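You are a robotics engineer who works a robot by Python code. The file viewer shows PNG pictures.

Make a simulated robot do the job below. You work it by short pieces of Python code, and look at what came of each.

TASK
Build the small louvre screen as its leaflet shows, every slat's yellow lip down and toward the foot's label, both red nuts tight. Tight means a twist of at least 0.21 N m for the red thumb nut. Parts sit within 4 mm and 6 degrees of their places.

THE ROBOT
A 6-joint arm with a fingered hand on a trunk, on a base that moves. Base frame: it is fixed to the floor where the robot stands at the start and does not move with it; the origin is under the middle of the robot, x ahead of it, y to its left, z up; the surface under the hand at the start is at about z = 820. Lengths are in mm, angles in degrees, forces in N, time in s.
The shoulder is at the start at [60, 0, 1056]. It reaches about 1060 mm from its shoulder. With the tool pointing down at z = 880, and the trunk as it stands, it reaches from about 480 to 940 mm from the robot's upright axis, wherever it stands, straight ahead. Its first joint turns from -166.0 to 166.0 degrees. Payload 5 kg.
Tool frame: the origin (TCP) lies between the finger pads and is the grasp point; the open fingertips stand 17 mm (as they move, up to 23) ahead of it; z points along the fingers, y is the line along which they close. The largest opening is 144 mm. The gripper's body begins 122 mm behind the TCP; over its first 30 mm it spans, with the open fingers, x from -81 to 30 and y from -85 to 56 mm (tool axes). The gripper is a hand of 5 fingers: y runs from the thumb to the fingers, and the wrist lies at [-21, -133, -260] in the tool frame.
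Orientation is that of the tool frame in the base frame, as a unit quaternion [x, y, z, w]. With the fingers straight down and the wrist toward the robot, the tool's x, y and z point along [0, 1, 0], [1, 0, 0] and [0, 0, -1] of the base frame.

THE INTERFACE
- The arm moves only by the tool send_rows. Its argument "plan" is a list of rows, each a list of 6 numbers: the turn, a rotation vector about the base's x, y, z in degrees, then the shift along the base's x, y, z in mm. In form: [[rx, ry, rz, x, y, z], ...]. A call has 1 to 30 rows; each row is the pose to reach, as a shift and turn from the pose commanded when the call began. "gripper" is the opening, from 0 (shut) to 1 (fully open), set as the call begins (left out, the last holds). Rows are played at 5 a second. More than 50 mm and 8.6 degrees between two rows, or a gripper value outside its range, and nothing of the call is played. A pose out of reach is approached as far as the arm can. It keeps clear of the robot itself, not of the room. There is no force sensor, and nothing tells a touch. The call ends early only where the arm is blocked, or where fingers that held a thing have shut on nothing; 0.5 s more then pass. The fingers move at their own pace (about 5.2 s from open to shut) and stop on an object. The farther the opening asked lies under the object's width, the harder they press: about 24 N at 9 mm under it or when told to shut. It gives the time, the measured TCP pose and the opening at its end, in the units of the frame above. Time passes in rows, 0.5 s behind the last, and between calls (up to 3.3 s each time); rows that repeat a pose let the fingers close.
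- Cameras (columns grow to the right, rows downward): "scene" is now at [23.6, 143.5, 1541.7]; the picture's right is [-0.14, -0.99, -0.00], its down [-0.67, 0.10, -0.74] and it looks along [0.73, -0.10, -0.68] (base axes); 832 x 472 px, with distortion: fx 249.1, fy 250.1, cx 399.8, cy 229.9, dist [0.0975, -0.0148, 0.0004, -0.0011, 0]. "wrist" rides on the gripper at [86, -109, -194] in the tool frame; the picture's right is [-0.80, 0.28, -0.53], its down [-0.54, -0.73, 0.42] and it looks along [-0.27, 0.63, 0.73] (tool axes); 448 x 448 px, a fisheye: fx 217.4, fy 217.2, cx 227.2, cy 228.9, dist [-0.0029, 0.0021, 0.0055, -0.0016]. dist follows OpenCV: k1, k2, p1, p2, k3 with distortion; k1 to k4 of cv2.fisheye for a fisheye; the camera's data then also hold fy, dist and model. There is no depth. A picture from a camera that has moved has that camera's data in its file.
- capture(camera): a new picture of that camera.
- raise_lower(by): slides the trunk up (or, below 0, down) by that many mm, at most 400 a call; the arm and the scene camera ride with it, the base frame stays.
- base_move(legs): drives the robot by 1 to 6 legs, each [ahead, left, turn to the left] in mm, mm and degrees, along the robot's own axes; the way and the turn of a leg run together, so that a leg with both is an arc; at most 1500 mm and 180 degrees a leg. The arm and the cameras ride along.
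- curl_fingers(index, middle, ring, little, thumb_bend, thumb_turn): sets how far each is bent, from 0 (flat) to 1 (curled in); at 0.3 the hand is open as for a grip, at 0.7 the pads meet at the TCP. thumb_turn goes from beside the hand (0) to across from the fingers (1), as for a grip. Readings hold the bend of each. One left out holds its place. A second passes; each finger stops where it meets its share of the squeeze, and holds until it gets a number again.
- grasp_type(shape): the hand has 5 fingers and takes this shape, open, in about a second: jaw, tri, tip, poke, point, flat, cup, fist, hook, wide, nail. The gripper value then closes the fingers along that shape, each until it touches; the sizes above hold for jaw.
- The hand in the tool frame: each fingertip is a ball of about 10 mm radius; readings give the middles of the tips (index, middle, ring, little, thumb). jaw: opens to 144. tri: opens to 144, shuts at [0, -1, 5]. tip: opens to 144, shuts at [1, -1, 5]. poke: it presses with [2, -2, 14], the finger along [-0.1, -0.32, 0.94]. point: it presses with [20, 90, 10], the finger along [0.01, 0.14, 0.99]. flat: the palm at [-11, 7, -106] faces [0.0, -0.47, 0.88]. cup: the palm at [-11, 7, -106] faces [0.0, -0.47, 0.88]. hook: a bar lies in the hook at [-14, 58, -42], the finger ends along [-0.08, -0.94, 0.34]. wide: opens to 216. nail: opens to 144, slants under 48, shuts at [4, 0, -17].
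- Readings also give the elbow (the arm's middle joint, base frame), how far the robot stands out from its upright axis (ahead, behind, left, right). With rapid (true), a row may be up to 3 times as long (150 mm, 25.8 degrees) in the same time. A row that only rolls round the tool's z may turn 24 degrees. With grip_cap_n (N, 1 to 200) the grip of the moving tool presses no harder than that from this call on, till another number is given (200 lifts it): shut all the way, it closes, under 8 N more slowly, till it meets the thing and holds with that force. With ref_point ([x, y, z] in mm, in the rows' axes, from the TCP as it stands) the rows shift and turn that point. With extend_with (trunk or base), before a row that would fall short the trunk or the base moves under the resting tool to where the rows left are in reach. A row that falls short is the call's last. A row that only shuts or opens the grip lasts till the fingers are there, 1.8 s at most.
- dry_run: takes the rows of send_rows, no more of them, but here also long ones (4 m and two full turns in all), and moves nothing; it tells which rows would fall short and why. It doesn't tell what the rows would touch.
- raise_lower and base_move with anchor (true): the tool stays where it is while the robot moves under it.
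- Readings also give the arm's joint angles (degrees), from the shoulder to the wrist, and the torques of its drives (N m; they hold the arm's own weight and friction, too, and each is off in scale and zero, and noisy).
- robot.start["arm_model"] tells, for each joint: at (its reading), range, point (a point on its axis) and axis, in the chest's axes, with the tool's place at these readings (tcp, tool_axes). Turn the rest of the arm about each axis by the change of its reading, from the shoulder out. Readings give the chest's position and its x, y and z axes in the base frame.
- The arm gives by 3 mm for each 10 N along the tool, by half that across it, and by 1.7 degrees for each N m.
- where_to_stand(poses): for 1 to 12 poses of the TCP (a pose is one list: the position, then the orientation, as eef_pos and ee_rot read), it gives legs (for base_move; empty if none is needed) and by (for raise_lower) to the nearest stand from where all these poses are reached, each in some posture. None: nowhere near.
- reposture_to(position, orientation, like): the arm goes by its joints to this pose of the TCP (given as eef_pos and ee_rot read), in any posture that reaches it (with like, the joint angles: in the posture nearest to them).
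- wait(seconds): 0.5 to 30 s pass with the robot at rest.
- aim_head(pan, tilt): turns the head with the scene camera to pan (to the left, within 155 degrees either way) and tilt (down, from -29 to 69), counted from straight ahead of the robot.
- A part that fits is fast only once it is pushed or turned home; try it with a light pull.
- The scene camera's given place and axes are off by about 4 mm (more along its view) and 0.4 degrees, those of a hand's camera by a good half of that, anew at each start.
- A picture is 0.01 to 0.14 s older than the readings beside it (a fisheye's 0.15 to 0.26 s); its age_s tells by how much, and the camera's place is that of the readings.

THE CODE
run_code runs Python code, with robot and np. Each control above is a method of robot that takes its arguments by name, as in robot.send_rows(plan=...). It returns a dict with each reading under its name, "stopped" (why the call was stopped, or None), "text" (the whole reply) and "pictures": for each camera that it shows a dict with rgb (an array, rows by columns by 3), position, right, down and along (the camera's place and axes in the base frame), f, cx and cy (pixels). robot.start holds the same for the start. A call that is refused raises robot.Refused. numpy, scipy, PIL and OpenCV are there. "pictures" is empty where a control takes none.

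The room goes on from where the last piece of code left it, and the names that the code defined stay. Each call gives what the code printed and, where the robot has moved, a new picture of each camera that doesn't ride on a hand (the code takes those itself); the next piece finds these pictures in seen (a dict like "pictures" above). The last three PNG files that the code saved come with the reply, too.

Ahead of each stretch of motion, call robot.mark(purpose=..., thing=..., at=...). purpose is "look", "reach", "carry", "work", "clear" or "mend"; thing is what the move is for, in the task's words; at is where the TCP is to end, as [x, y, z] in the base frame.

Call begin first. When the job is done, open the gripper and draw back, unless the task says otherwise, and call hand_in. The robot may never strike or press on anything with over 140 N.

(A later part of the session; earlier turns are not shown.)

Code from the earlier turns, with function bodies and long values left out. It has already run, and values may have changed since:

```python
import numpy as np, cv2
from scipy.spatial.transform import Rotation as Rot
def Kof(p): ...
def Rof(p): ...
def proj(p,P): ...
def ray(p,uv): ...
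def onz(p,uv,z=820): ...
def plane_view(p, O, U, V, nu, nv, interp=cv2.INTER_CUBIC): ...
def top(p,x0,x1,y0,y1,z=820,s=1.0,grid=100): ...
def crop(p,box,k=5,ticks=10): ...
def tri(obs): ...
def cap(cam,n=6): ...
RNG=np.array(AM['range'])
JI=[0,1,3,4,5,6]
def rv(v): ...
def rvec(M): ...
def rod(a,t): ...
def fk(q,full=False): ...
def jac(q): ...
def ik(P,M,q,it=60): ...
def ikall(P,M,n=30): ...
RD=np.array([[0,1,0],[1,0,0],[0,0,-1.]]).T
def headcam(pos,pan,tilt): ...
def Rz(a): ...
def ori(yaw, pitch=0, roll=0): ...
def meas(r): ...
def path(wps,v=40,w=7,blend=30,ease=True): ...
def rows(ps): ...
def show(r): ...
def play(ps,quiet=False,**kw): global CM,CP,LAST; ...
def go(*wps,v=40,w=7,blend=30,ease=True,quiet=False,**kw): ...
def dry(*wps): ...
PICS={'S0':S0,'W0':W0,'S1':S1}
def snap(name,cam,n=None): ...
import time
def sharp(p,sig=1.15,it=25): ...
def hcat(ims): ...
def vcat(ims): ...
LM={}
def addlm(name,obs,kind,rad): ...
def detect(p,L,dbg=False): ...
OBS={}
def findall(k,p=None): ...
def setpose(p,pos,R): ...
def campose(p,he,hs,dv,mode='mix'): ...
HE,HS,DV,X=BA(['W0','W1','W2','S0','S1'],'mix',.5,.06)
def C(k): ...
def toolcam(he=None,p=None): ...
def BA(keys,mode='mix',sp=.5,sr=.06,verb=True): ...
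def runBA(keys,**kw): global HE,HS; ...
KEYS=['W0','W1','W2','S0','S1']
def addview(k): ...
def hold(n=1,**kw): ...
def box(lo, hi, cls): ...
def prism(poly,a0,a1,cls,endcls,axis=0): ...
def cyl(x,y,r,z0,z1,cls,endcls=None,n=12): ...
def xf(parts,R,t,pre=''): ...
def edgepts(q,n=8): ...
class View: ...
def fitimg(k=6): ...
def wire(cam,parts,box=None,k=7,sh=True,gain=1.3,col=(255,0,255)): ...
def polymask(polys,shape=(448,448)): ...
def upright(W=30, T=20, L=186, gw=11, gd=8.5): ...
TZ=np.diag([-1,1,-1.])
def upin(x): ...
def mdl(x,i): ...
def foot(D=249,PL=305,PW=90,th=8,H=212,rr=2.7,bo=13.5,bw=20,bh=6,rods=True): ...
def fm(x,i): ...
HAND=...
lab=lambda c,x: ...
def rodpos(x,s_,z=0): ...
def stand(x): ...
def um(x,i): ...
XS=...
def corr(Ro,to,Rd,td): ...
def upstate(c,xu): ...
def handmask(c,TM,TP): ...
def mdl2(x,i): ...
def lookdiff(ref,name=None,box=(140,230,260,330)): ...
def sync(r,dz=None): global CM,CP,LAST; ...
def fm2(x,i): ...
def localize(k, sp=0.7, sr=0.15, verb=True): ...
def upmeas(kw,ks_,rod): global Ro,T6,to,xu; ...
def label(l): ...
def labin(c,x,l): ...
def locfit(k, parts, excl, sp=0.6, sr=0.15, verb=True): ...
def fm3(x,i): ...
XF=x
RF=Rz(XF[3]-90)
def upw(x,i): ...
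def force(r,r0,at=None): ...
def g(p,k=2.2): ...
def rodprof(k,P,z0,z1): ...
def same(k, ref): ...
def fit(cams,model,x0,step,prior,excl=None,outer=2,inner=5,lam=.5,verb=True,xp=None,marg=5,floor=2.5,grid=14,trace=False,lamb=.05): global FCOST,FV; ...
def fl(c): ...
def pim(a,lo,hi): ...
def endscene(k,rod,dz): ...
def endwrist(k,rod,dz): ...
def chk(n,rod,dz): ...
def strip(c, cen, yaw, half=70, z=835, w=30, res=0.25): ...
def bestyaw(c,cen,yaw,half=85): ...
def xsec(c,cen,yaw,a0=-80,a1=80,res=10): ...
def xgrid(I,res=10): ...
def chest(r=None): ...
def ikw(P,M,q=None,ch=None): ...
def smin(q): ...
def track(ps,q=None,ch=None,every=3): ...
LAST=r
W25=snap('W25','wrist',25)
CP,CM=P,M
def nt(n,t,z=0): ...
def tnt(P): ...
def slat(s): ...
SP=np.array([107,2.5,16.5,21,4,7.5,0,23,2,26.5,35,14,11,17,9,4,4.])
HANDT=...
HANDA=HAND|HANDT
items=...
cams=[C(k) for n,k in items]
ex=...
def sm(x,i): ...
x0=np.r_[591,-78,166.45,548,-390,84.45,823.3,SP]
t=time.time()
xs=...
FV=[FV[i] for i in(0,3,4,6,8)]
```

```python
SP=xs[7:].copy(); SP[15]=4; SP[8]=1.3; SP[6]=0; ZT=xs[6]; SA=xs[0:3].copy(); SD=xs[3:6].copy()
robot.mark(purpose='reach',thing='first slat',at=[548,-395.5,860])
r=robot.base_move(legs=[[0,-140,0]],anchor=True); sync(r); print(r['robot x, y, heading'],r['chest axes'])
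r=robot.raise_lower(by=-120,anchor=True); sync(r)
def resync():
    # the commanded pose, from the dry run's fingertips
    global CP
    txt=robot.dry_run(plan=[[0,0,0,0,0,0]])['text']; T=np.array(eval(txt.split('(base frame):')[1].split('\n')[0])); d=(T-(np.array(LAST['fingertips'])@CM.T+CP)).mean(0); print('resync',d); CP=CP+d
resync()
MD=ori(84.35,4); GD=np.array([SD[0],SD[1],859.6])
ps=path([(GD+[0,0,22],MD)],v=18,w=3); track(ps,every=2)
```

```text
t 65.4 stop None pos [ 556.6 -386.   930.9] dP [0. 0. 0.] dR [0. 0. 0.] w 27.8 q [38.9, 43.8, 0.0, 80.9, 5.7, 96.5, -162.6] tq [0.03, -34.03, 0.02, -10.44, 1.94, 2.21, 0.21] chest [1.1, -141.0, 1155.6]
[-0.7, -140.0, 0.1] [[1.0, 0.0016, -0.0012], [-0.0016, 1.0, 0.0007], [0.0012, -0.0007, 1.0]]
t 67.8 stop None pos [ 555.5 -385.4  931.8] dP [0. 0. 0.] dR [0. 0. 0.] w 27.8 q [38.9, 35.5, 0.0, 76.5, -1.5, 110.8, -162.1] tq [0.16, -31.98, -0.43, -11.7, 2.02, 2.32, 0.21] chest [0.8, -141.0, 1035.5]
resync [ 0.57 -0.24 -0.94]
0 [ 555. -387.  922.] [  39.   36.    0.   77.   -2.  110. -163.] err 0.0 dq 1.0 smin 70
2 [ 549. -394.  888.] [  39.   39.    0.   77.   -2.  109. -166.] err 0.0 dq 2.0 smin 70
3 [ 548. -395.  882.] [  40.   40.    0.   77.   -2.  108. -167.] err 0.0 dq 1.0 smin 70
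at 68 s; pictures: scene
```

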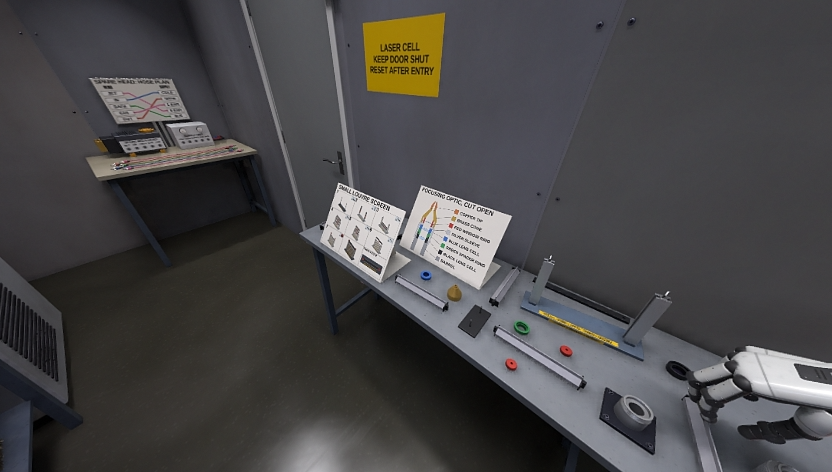

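```python
def resync():
    # my record of the commanded pose, from dry runs
    global CP,CM
    T=[]
    for f in np.arange(10)/10-.45:
        txt=robot.dry_run(plan=[[0,0,0,f,f,f]])['text']; T.append(eval(txt.split('(base frame):')[1].split('\n')[0]))
    T=np.mean(T,0); F=np.array(LAST['fingertips']); R,e=Rot.align_vectors(T-T.mean(0),F-F.mean(0)); R=R.as_matrix(); P=T.mean(0)-R@F.mean(0)
    print('resync',P-CP,rvec(R@CM.T),'res',round(e,2))
    if e<.5: CP,CM=P,R
resync()
r=go((GD+[0,0,22],MD),v=18,w=3,gripper=0.15)
W26=snap('W26','wrist',15); S26=snap('S26','scene'); localize('W26'); localize('S26')
def tipballs(c,r=None):
    F=np.array((r or c['r'])['fingertips']); return F@c['TM'].T+c['TP']
def onTable(x,i): return xf(slat(SP),Rz(x[2]-90),np.array([x[0],x[1],x[3]]))
x,sd=fit([C('W26')],onTable,np.r_[SD,ZT],[.5,.5,.2,.5],[2,2,1,1],excl=[HANDT]); c=C('W26'); print(c['TP'],rvec(c['TM']@MD.T)); print((tipballs(c)-[x[0],x[1],x[3]])@Rz(x[2]-90))
wire(c,onTable(x,0),box=(95,215,275,335),k=9).save('a.png')
```

```text
resync [ 0.24 -0.1   0.  ] [-0.06 -0.31  0.21] res 1.11
t 69.0 stop None pos [ 549.  -394.9  882.7] dP [0.81 0.58 1.1 ] dR [ 0.14  0.2  -0.19] w 21.8 q [39.7, 39.9, 0.0, 76.9, -1.7, 108.5, -166.8] tq [0.87, -33.08, 0.04, -11.21, 1.93, 2.37, 0.19] chest [0.8, -141.0, 1035.5]
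W26 {'scr1': [0.1, -0.9], 'scr2': [0.4, -0.6], 'nut1': [-0.1, 0.1], 'tipL': [-0.2, -0.6], 'rring': [0.0, -0.7], 'black': [0.2, -0.2]}
W26 [ 0.4  -0.66 -0.13  0.1   0.19  0.04] 4 rms 0.093
S26 {'scr1': [0.0, -0.3], 'scr2': [0.0, -0.1], 'sqO': [-0.1, -0.1], 'sqY': [-0.0, 0.0], 'sqR': [0.0, -0.0], 'sqB': [-0.1, -0.1], 'sqG': [-0.0, -0.1], 'sqK': [-0.1, -0.0], 'nut1': [0.1, 0.0], 'nut2': [0.1, -0.0], 'green': [-0.0, -0.1], 'blue': [0.0, 0.1], 'tipL': [0.0, -0.1], 'tipR': [0.5, -0.4], 'black': [0.1, -0.0]}
S26 [ 0.49  0.05 -0.44  0.02  0.01 -0.02] 13 rms 0.099
x [ 549.33 -397.49   84.4   825.18] 
sd [0.04 0.08 0.03 0.14] 
last 0.1 cost 1676.6 [2.5]
[ 548.78 -395.68  881.8 ] [ 0.21  0.32 -0.22]
[[-12.95  22.78  52.41]
 [ 12.55  22.86  52.17]
 [ 33.95 -14.35 133.16]
 [ 52.2  -17.14 142.58]
 [ -1.36 -19.77  50.64]]
at 69 s; pictures: scene, a.png
```

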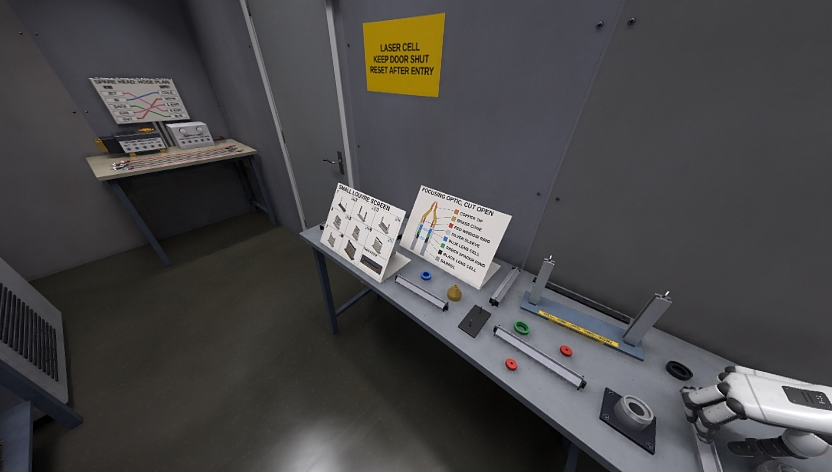

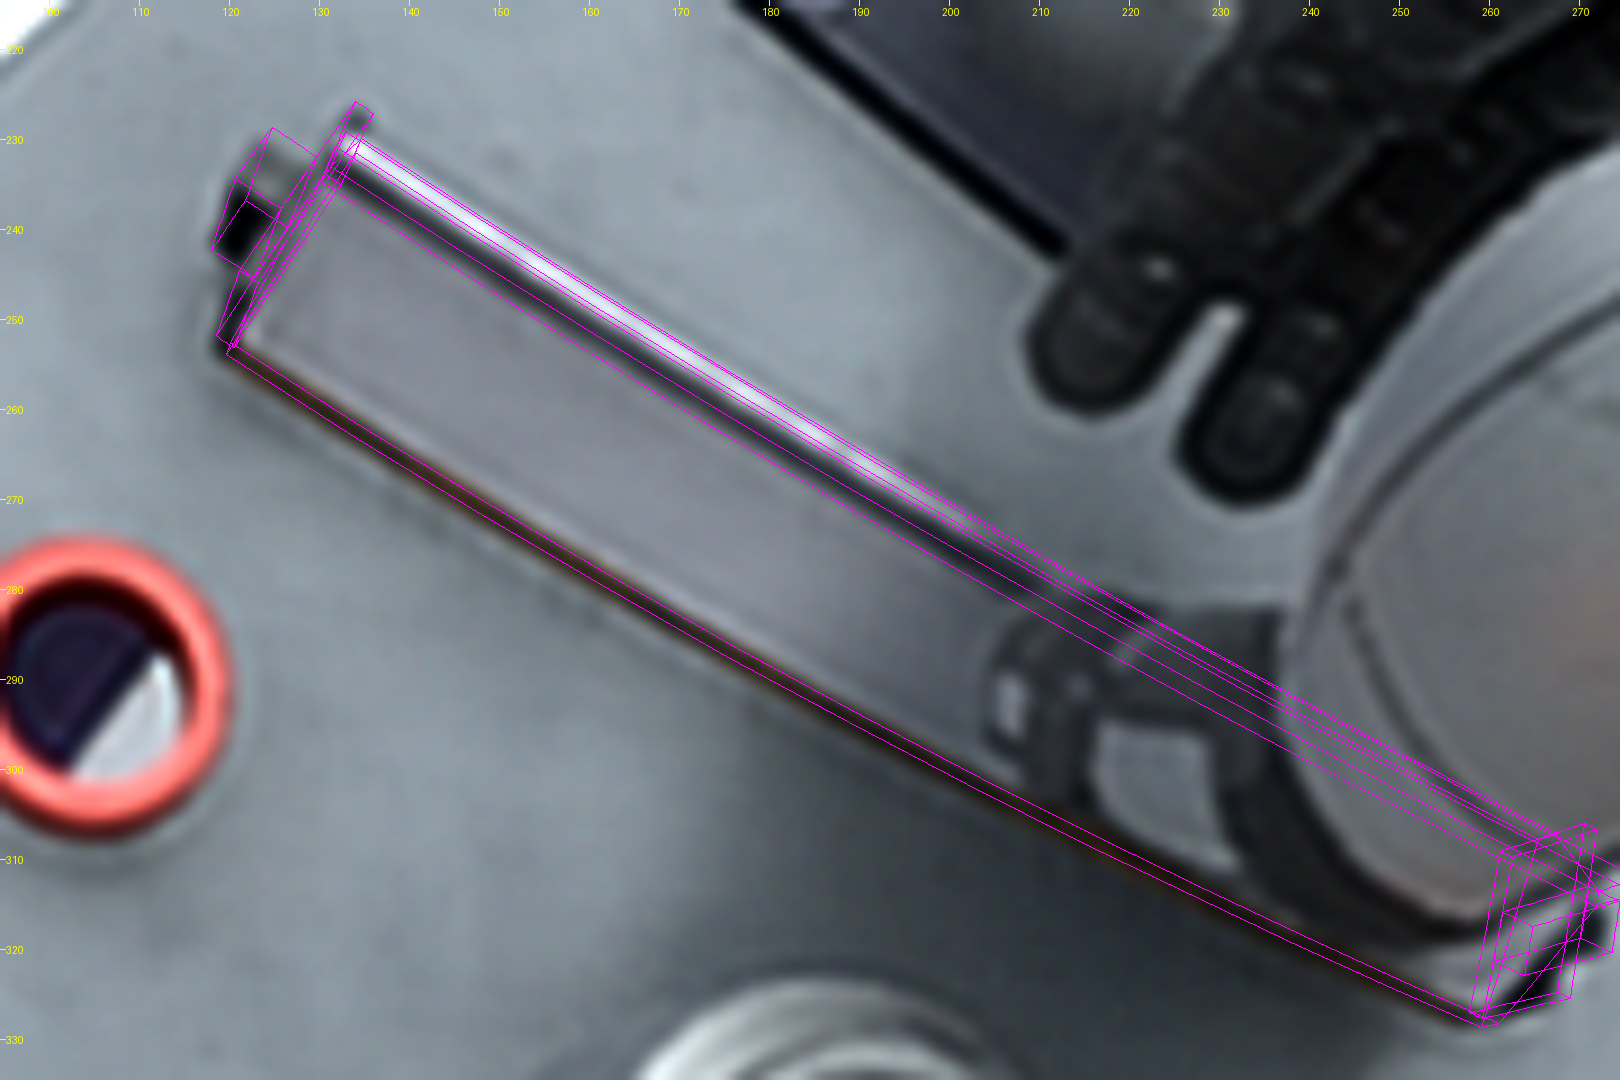

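```python
HT=polymask([[(206,250),(222,218),(243,198),(278,172),(300,166),(448,235),(448,448),(380,360),(320,297),(290,305),(272,313),(262,320),(250,322),(238,319),(222,313),(208,305),(201,297),(201,287),(209,278),(222,277),(222,266),(208,262)]])
items=[('A','S11'),('A','S26'),('A','W1'),('A','W12'),('A','W10'),('A','W9'),('A','W25'),('A','W26'),('D','W25'),('D','W26'),('D','W14'),('D','S0'),('D','W0')]
KEYS+=['W26','S26']; [OBS[k].pop(n,None) for k in('W26','S26') for n in('scr1','scr2')]; runBA(KEYS,sr=.13,sp=.7,verb=False); print(DV['W25'],DV['W26'])
cams=[C(k) for n,k in items]; ex=[((HT if k in('W25','W26') else HANDA) if k not in('W0',) else polymask([[(186,345),(225,295),(245,255),(225,220),(280,170),(448,240),(300,330),(200,356)]])) if k[0]=='W' else None for n,k in items]
x0=np.r_[SA,548.5,-396,84.4,822.5,SP]
xs,sd=fit(cams,sm,x0,[.5,.5,.2,.5,.5,.2,.5]+[.5]*17,[3,3,1,3,3,1,1]+[3,1,3,4,1,2,0,2,.3,3,3,3,3,3,3,0,1],excl=ex,outer=2,inner=4)
SP=xs[7:].copy(); ZT=xs[6]; SA=xs[0:3].copy(); SD=xs[3:6].copy()
for k in('W25','W26'):
    x,sd=fit([C(k)],onTable,np.r_[SD,ZT],[.5,.5,.2,.5],[2,2,1,2],excl=[HT])
c=C('W26'); print((tipballs(c)-[x[0],x[1],x[3]])@Rz(x[2]-90))
wire(c,onTable(x,0),box=(105,215,285,335),k=9).save('a.png')
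```

```text
mix cost 105.2 n 440 he [-1.42 -3.41 -2.89 -0.05 -0.19  0.18] +- [0.51 0.61 0.94 0.06 0.07 0.06] hs [ 1.55 -3.96  0.87  0.05  0.07 -0.1 ] +- [0.95 1.43 1.24 0.09 0.07 0.08]
  W0 [-0.45 -0.51 -0.86  0.08  0.   -0.07] 12 {'blue': [0.6, -0.0]}
  S0 [-0.3   0.23  0.67 -0.05  0.02  0.02] 15 {'tipL': [0.1, 0.9], 'rring': [0.7, 0.0]}
[-0.    0.08  1.9  -0.09 -0.18 -0.08] [ 0.27 -0.36 -0.22  0.07  0.12  0.02]
x [ 592.26  -78.14  166.48  548.75 -395.6    84.33  821.98  107.37    2.83   15.5    20.68    4.51    7.15    0.     21.15    1.09   26.7    36.31
   15.66   12.79   18.21    7.32    4.      4.3 ] 
sd [0.02 0.02 0.01 0.03 0.03 0.02 0.09 0.03 0.05 0.05 0.12 0.05 0.05 0.   0.15 0.03 0.1  0.1  0.04 0.1  0.04 0.13 0.   0.14] 
last 0.09 cost 15456.0 [3.1, 3.5, 2.5, 2.5, 2.5, 2.5, 2.6, 3.2, 2.5, 2.5, 2.5, 3.4, 2.5]
x [ 548.53 -395.48   84.3   822.71] 
sd [0.06 0.06 0.03 0.14] 
last 0.08 cost 1498.3 [2.5]
x [ 549.17 -396.26   84.33  822.91] 
sd [0.04 0.04 0.02 0.09] 
last 0.07 cost 1827.1 [2.5]
[[-12.84  21.84  54.56]
 [ 12.66  21.95  54.35]
 [ 33.99 -15.21 135.38]
 [ 52.22 -17.98 144.82]
 [ -1.22 -20.69  52.82]]
at 69 s; pictures: a.png
```

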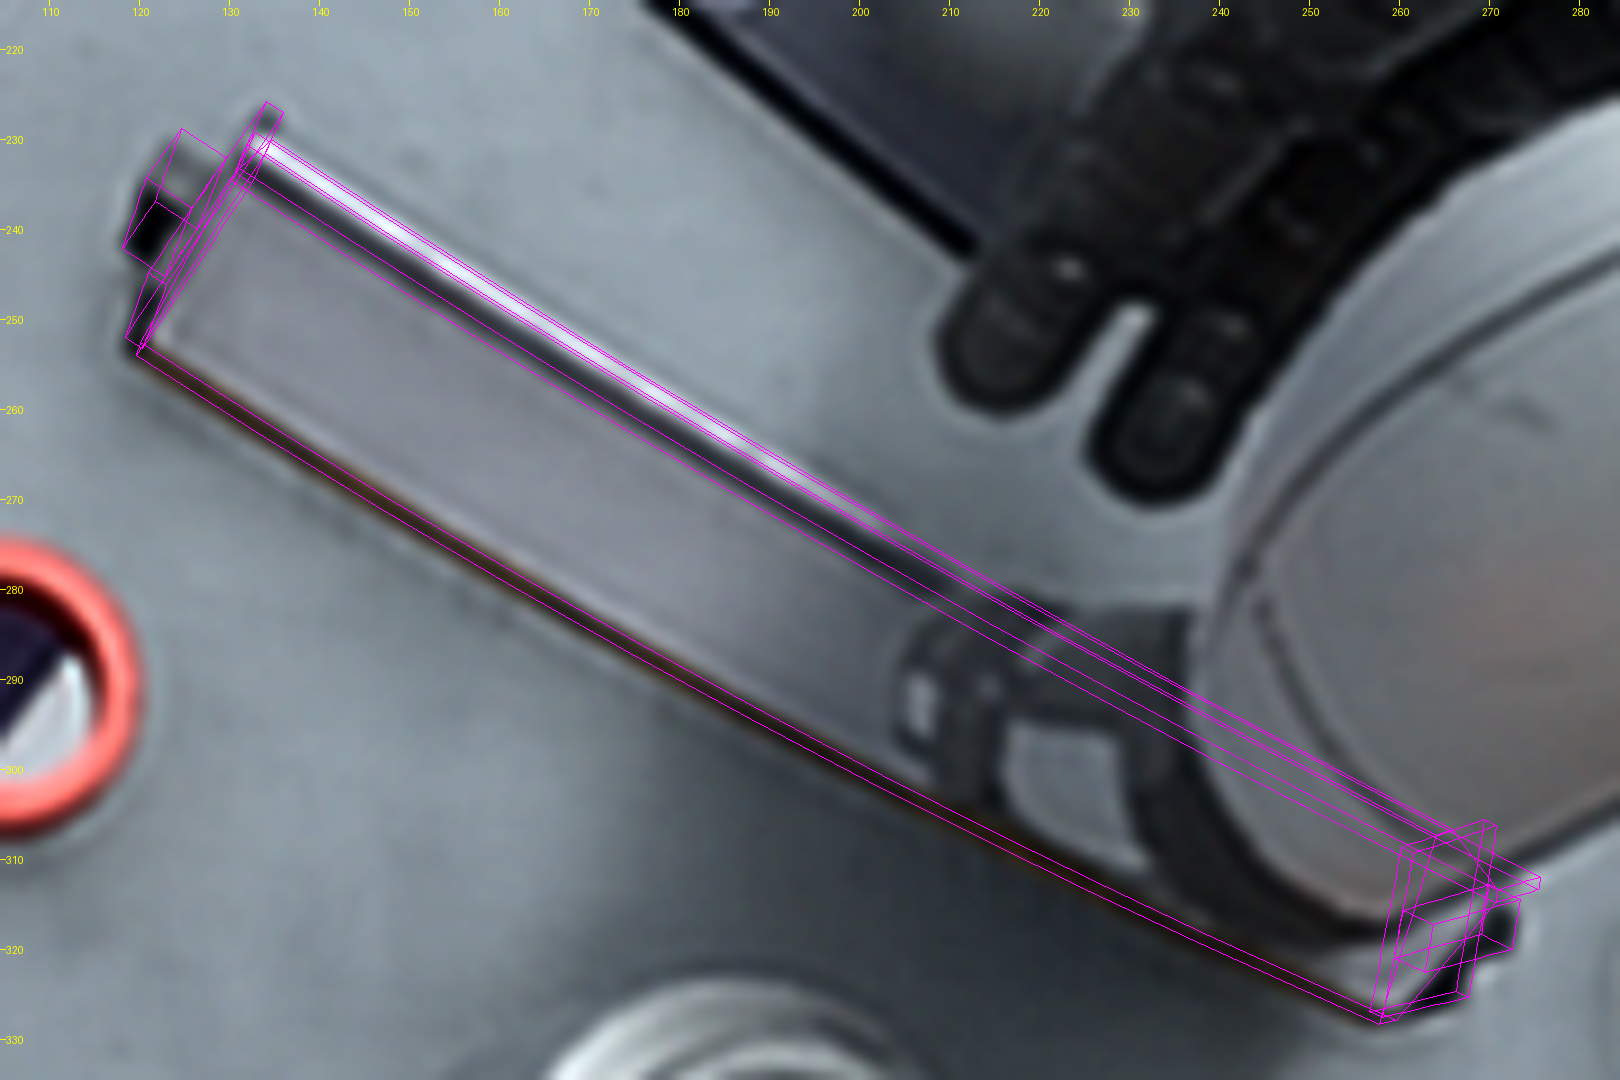

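```python
r=go((CP+[0.3,-.3,-20.8],None),v=9); R0=r
W27=snap('W27','wrist',15)
r=hold(1,gripper=0.0); print(r['fingertips'],r['bend'],force(r,R0))
W28=lookdiff(W27,'W28',box=(110,205,290,335))
crop(sharp(W28),(110,205,290,335),9).save('b.png')
```

```text
t 70.3 stop None pos [ 549.1 -395.1  860.6] dP [ 0.61  0.68 -0.2 ] dR [ 0.14  0.2  -0.19] w 21.8 q [39.7, 41.3, 0.0, 77.5, -0.5, 106.0, -166.7] tq [-0.28, -33.51, 0.27, -11.11, 1.87, 2.35, 0.3] chest [0.9, -141.0, 1035.5]
t 71.6 stop None pos [ 549.1 -395.1  860.6] dP [ 0.61  0.68 -0.2 ] dR [ 0.14  0.08 -0.2 ] w 0.3 q [39.7, 41.3, 0.0, 77.6, -0.5, 106.0, -166.7] tq [0.17, -33.65, -0.33, -11.45, 1.99, 2.45, 0.22] chest [0.9, -141.0, 1035.4]
[[12.3, 5.8, 4.7], [-12.5, 6.7, 6.0], [-35.0, -10.3, -81.7], [-51.1, -11.2, -90.8], [-0.4, -10.4, 4.8]] [0.7, 0.71, 0.96, 0.97, 0.69, 1.0] [-0.5   0.29 -0.68]
at 72 s; pictures: scene, b.png
```

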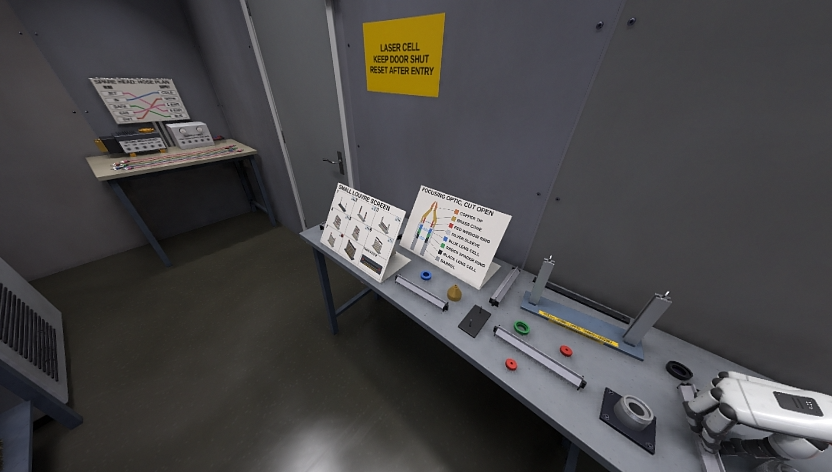

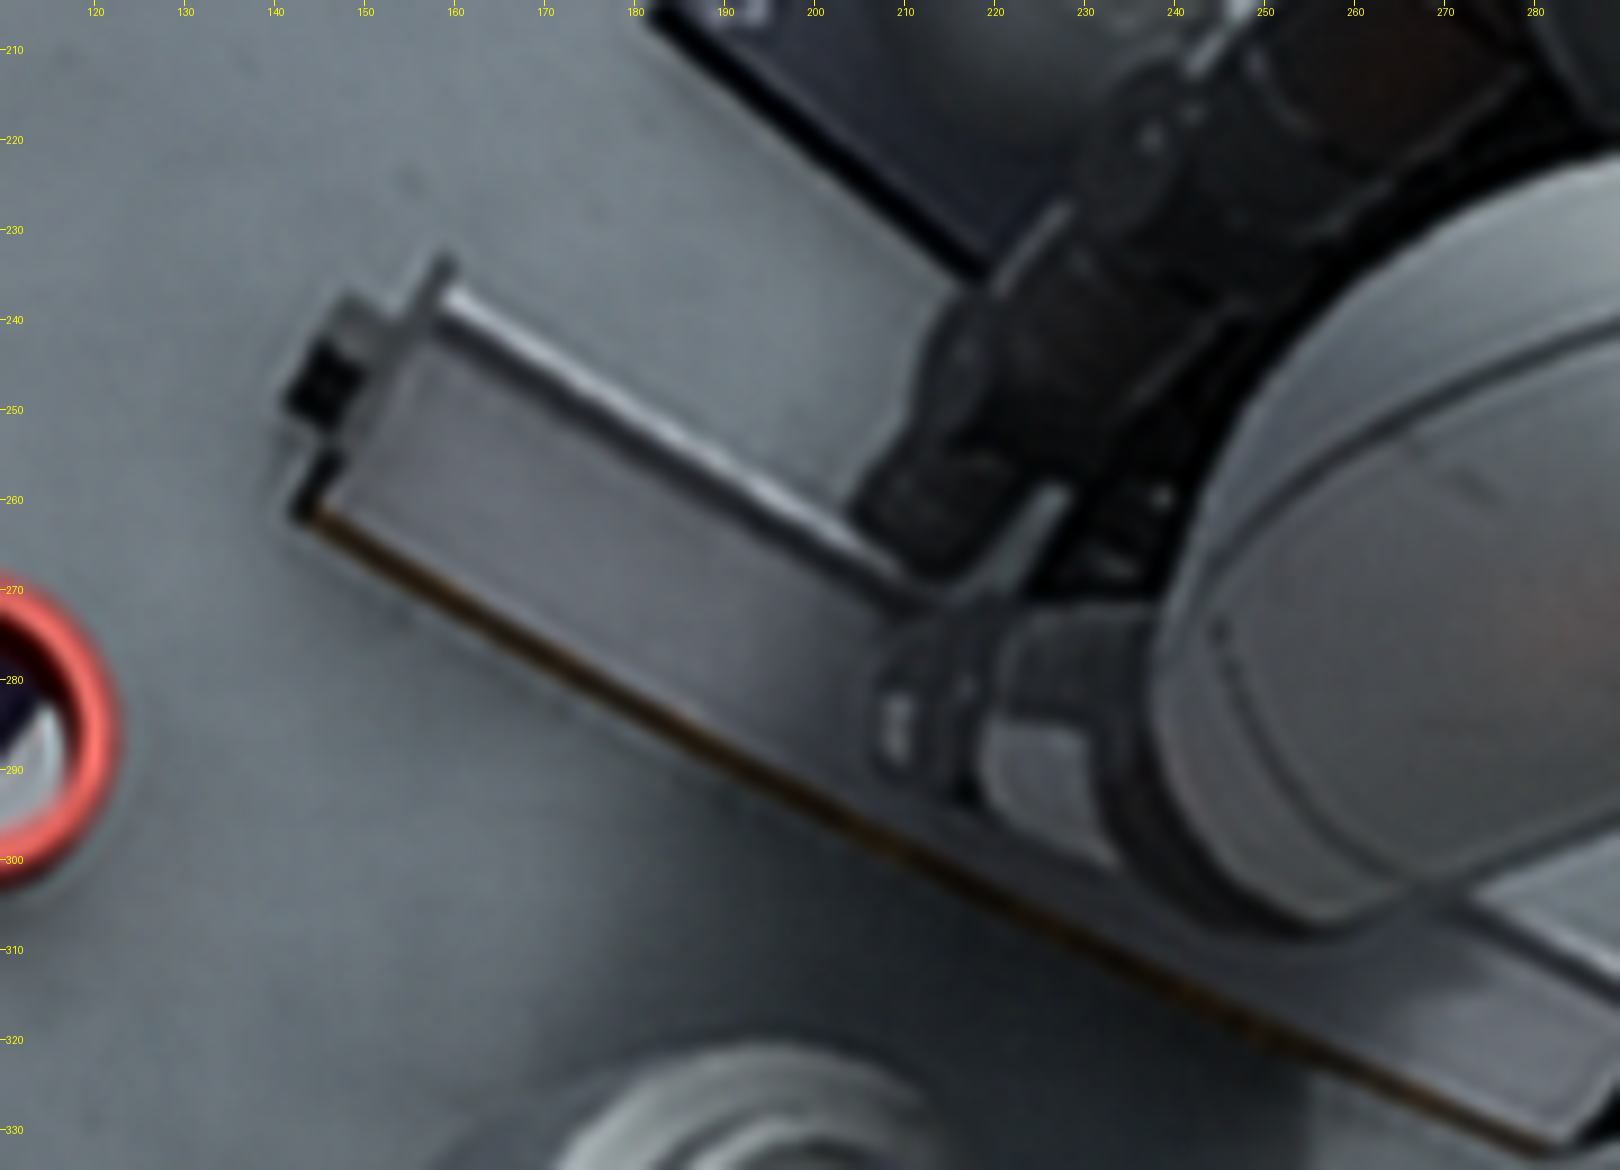

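```python
localize('W27'); localize('W28')
bx=(100,195,320,345)
vcat([wire(C('W27'),onTable(x,0),box=bx,k=6),wire(C('W28'),onTable(x,0),box=bx,k=6)]).save('a.png')
```

```text
W27 {'scr1': [0.2, -0.8], 'scr2': [0.5, -0.6], 'nut1': [0.2, -0.0], 'rring': [0.9, -0.3], 'black': [-0.8, -0.0]}
W27 [-0.78 -0.67  0.91 -0.11 -0.3   0.01] 3 rms 0.078
W28 {'scr1': [0.2, -0.8], 'scr2': [0.4, -0.4], 'nut1': [-0.0, -0.0], 'green': [-1.3, -0.9], 'rring': [0.2, -0.2], 'black': [-1.1, 0.2]}
W28 [-0.16 -0.36  0.7  -0.05 -0.41 -0.08] 4 rms 0.483
at 72 s; pictures: a.png
```

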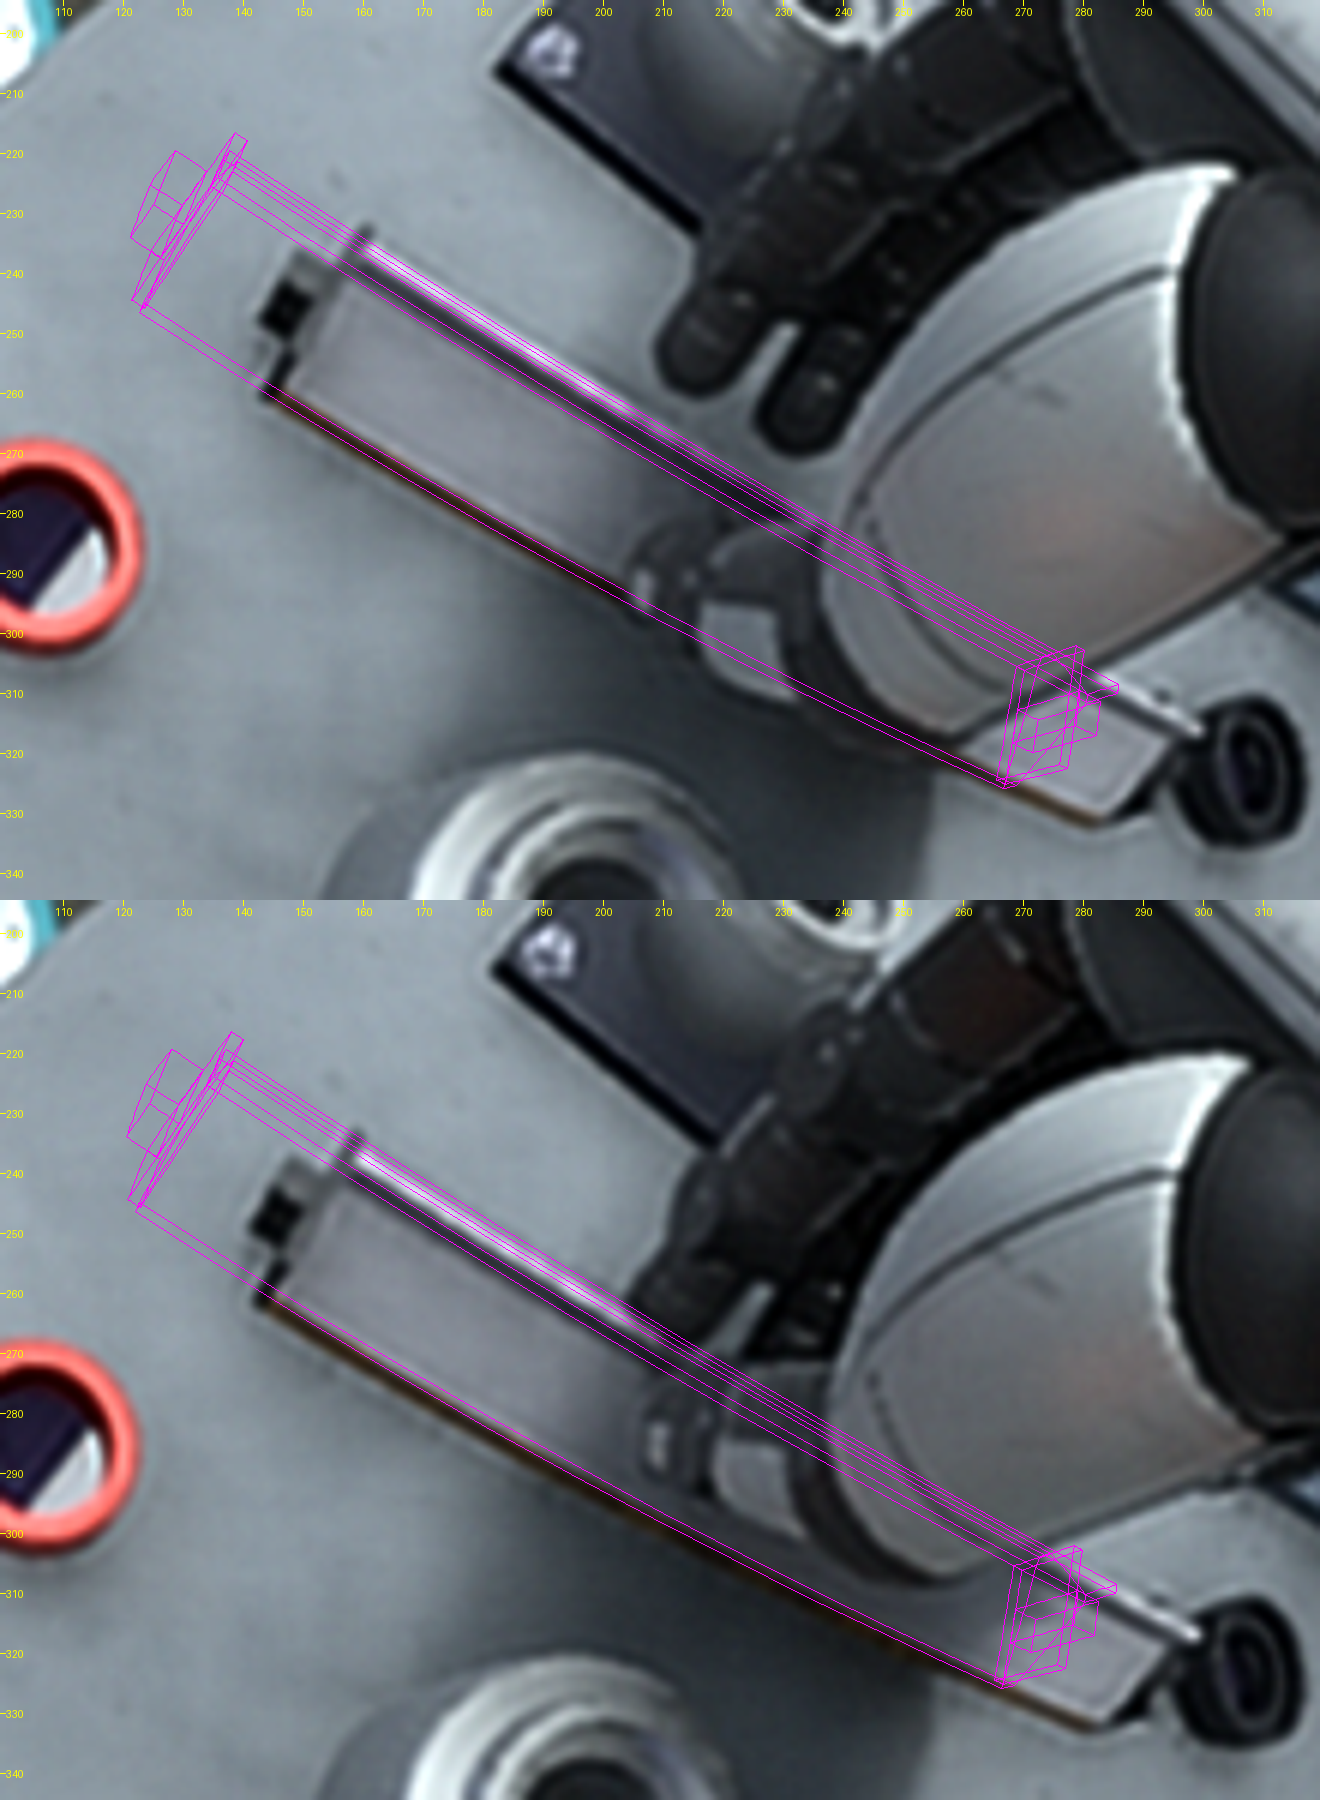

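```python
HC=polymask([[(200,260),(208,247),(222,218),(243,198),(278,172),(300,166),(448,235),(448,448),(380,360),(322,298),(305,295),(285,302),(268,310),(254,312),(240,309),(222,301),(208,294),(203,285),(203,274)]])
x28,sd=fit([C('W28')],onTable,[581,-400.5,84.3,822.7],[.5,.5,.2,.5],[3,3,1,1],excl=[HC|polymask([[(296,318),(303,308),(322,308),(322,340),(294,340)]])])
def rel(c,R,t): return c['TM'].T@R,c['TM'].T@(np.array(t)-c['TP'])
RH,TH=rel(C('W28'),Rz(x28[2]-90),[x28[0],x28[1],x28[3]]); print(TH,rvec(RH@TZ))
robot.mark(purpose='carry',thing='first slat',at=[791,-154,871])
r=go((CP+[0,0,30],None),v=8); print(r['fingertips'])
W29=snap('W29','wrist',15)
def inh(x,i): return xf(slat(SP),rv(x[3:6])@TZ,x[:3]+rv(x[3:6])@TZ@[0,0,-20])
def hpose(x): R=rv(x[3:6])@TZ; return R,x[:3]+R@[0,0,-20]
XH=np.r_[TH+RH@[0,0,20],rvec(RH@TZ)]; STH=[.4,.4,.5,1,.2,.2]
for k in('W28','W29'):
    xh,sd=fit([toolcam(p=PICS[k])],inh,XH,STH,[3,3,3,8,2,2],excl=[HC])
wire(toolcam(p=W29),inh(xh,0),box=(125,215,315,345),k=9).save('a.png')
```

```text
x [ 578.61 -401.54   84.72  824.12] 
sd [0.04 0.04 0.02 0.08] 
last 0.0 cost 2107.2 [2.5]
[-30.23  -5.47  37.47] [ 4.11  0.31 -0.67]
t 73.1 stop None pos [ 548.2 -394.2  890.3] dP [-0.29  1.58 -0.5 ] dR [ 0.14  0.2  -0.19] w 0.3 q [39.7, 39.3, 0.0, 76.6, -2.3, 109.5, -166.8] tq [-0.2, -33.1, -0.38, -12.09, 1.85, 2.56, 0.22] chest [0.9, -141.0, 1035.5]
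[[13.4, 6.3, 6.5], [-12.5, 6.7, 6.0], [-34.8, -6.5, -93.0], [-53.2, -6.4, -100.7], [0.2, -10.8, 3.1]]
x [-30.23  -2.37  21.38   6.01  -1.57   0.35] 
sd [0.04 0.05 0.12 0.12 0.05 0.03] 
last 0.05 cost 2267.4 [2.5]
x [-30.18  -1.45  17.86   4.67   0.04  -3.5 ] 
sd [0.04 0.06 0.14 0.11 0.07 0.04] 
last 0.01 cost 2297.4 [2.5]
at 73 s; pictures: scene, a.png
```

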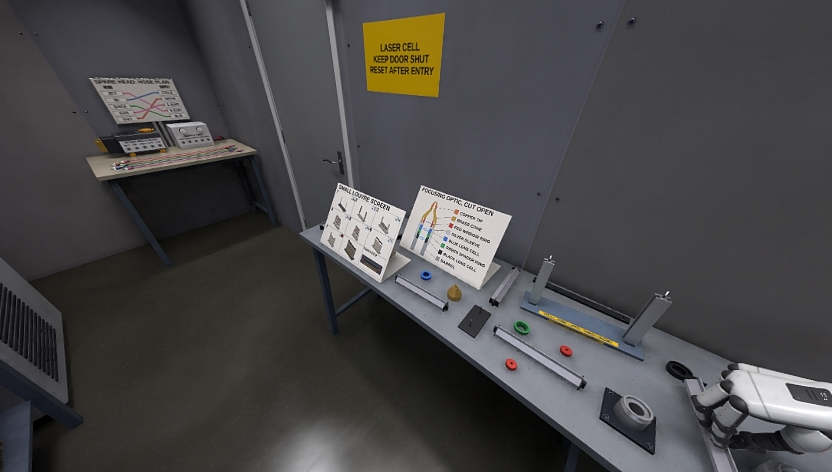

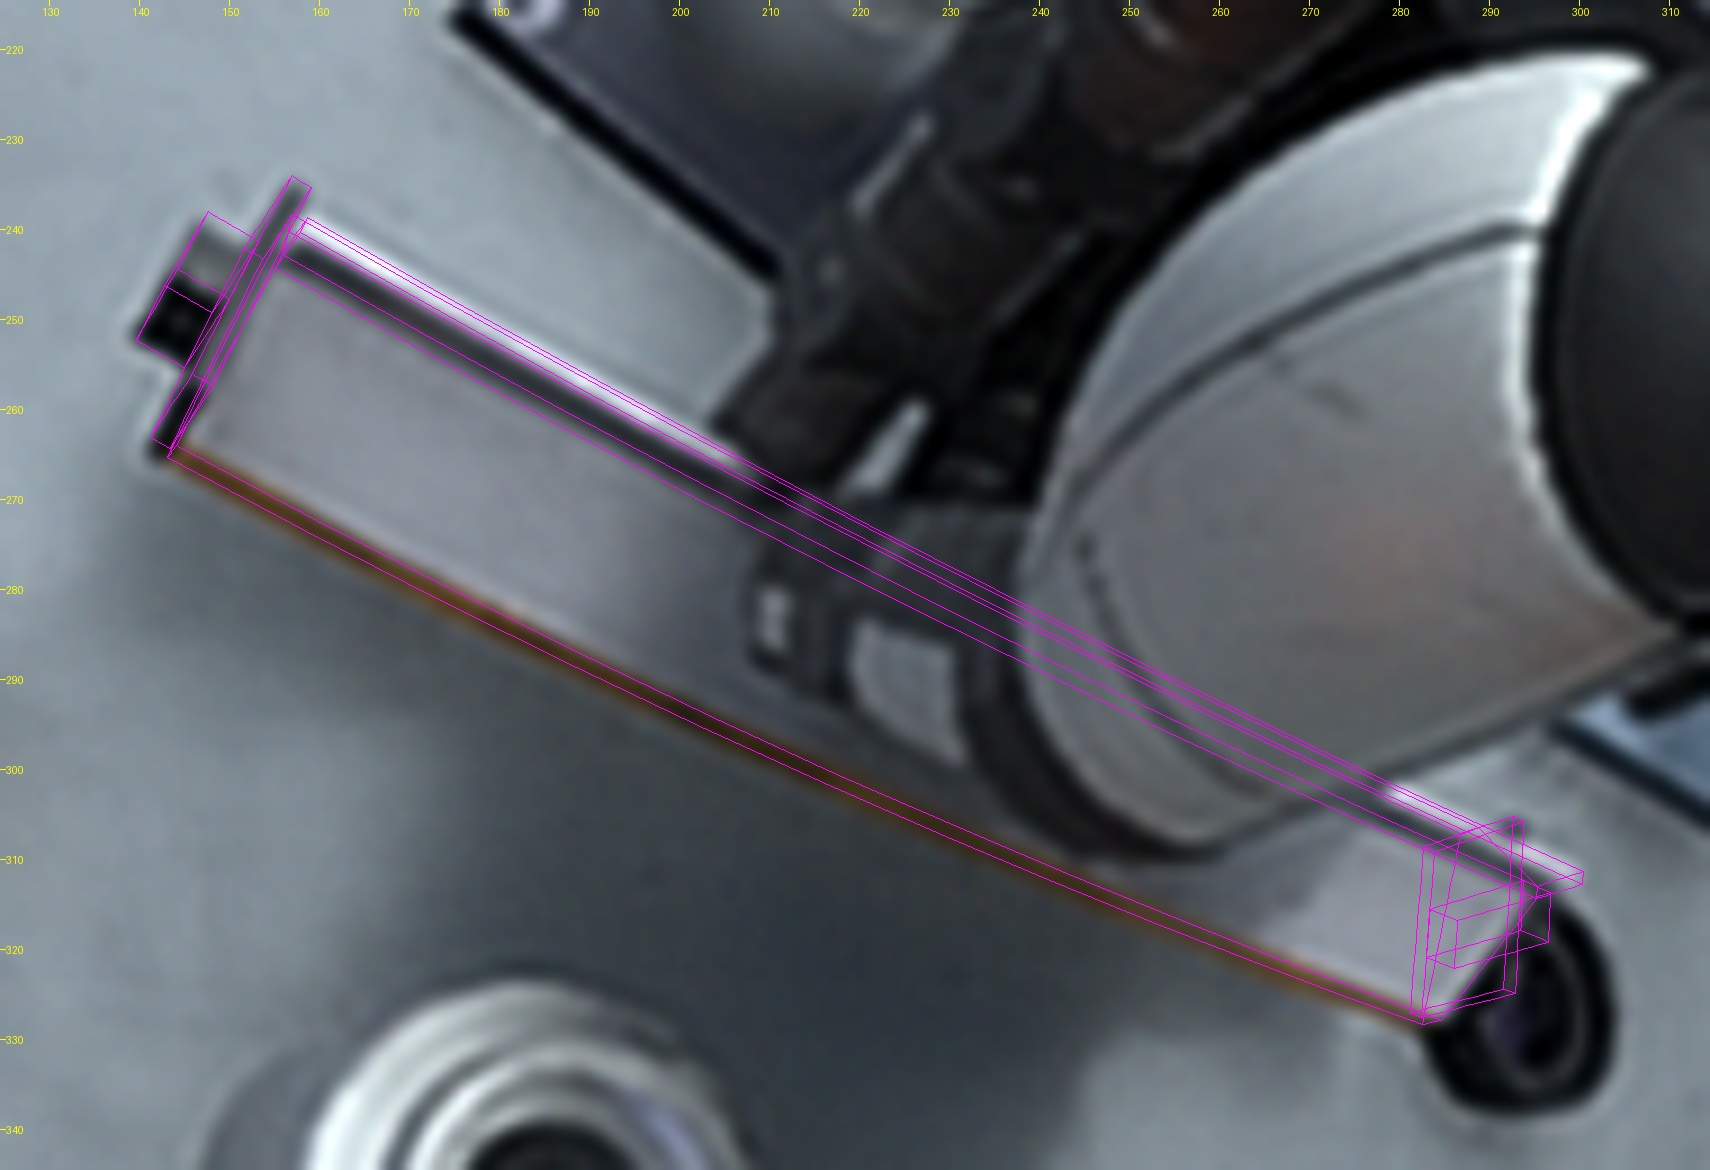

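```python
def tool_for(Rd,td,RH,TH):
    M=Rd@RH.T; return np.array(td)-M@TH,M
def ok(ps,q=None,ch=None,lim=3):
    q=np.array(LAST['joint angles'] if q is None else q,float); worst=0; sm_=99; dq=0; mg=999
    for P,M in ps:
        q0=q; q,e=ikw(P,M,q,ch); worst=max(worst,e); sm_=min(sm_,smin(q)); dq=max(dq,np.abs(q-q0).max()); mg=min(mg,(q-RNG[:,0])[JI].min(),(RNG[:,1]-q)[JI].min())
    print('plan n',len(ps),'err',round(worst,1),'smin',round(sm_),'dq',round(dq),'margin',round(mg),'end',q.round())
    assert worst<.5 and mg>lim-1 and dq<35,'bad plan'
    return ps
FC=XF[:3].copy(); ZTOP=XF[2]+XS[6]
RH,TH=hpose(xh); P1,M1=tool_for(RF,[FC[0],FC[1],1050],RH,TH); print(P1,rvec(M1@RD.T))
ps=ok(path([([555,-385,975],ori(80,4)),([690,-230,1100],ori(15,4)),(P1+[-10,0,12],M1),(P1,M1)],v=35,w=7))
r=play(ps); print(r['fingertips'])
W30=snap('W30','wrist',15); S30=snap('S30','scene'); localize('W30'); localize('S30')
xh,sd=fit([toolcam(p=W30)],inh,xh,STH,[3,3,1,8,1,2],excl=[HC])
crop(sharp(W30),(100,200,330,370),7).save('a.png'); crop(g(S30,1.5),(510,190,700,370),8).save('b.png')
```

```text
[ 792.52 -155.85 1087.97] [-0.27 -4.67 -8.97]
plan n 17 err 0.0 smin 65 dq 17 margin 6 end [  1.  21.   0.  76. -20.  48.  -1.]
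t 77.7 stop None pos [ 793.4 -156.1 1088.9] dP [ 0.88 -0.25  0.93] dR [-0.22 -0.02 -0.04] w 0.3 q [1.4, 21.0, 0.0, 76.4, -20.6, 48.1, -0.8] tq [0.12, -31.64, -0.05, -16.42, -0.09, -2.03, 0.25] chest [1.4, -139.1, 1034.9]
[[11.9, 6.4, 5.5], [-12.5, 6.7, 6.0], [-35.3, -5.7, -93.3], [-53.6, -6.4, -101.4], [1.6, -11.3, 4.5]]
W30 {'scr1': [0.2, -0.2], 'scr2': [0.5, 0.0], 'nut2': [0.2, -0.1], 'green': [0.1, 0.0], 'black': [0.1, -0.3]}
W30 [-0.16  0.08 -0.06  0.01  0.02 -0.09] 3 rms 0.03
S30 {'scr1': [0.3, 0.1], 'scr2': [-0.1, -0.0], 'sqO': [-0.1, -0.0], 'sqY': [0.0, 0.0], 'sqR': [-0.0, -0.0], 'sqB': [-0.1, -0.1], 'sqG': [-0.1, -0.1], 'sqK': [-0.1, -0.0], 'nut1': [0.1, -0.0], 'nut2': [0.0, -0.0], 'green': [0.0, -0.1], 'blue': [-0.0, 0.1], 'tipL': [-0.1, 0.0], 'black': [-0.0, -0.0]}
S30 [ 0.06  0.09 -0.05  0.    0.   -0.02] 12 rms 0.0465
x [-30.34  -1.79  18.17   5.53  -1.08  -2.38] 
sd [0.05 0.08 0.17 0.15 0.08 0.04] 
last 0.06 cost 2233.9 [2.5]
at 78 s; pictures: scene, a.png, b.png
```

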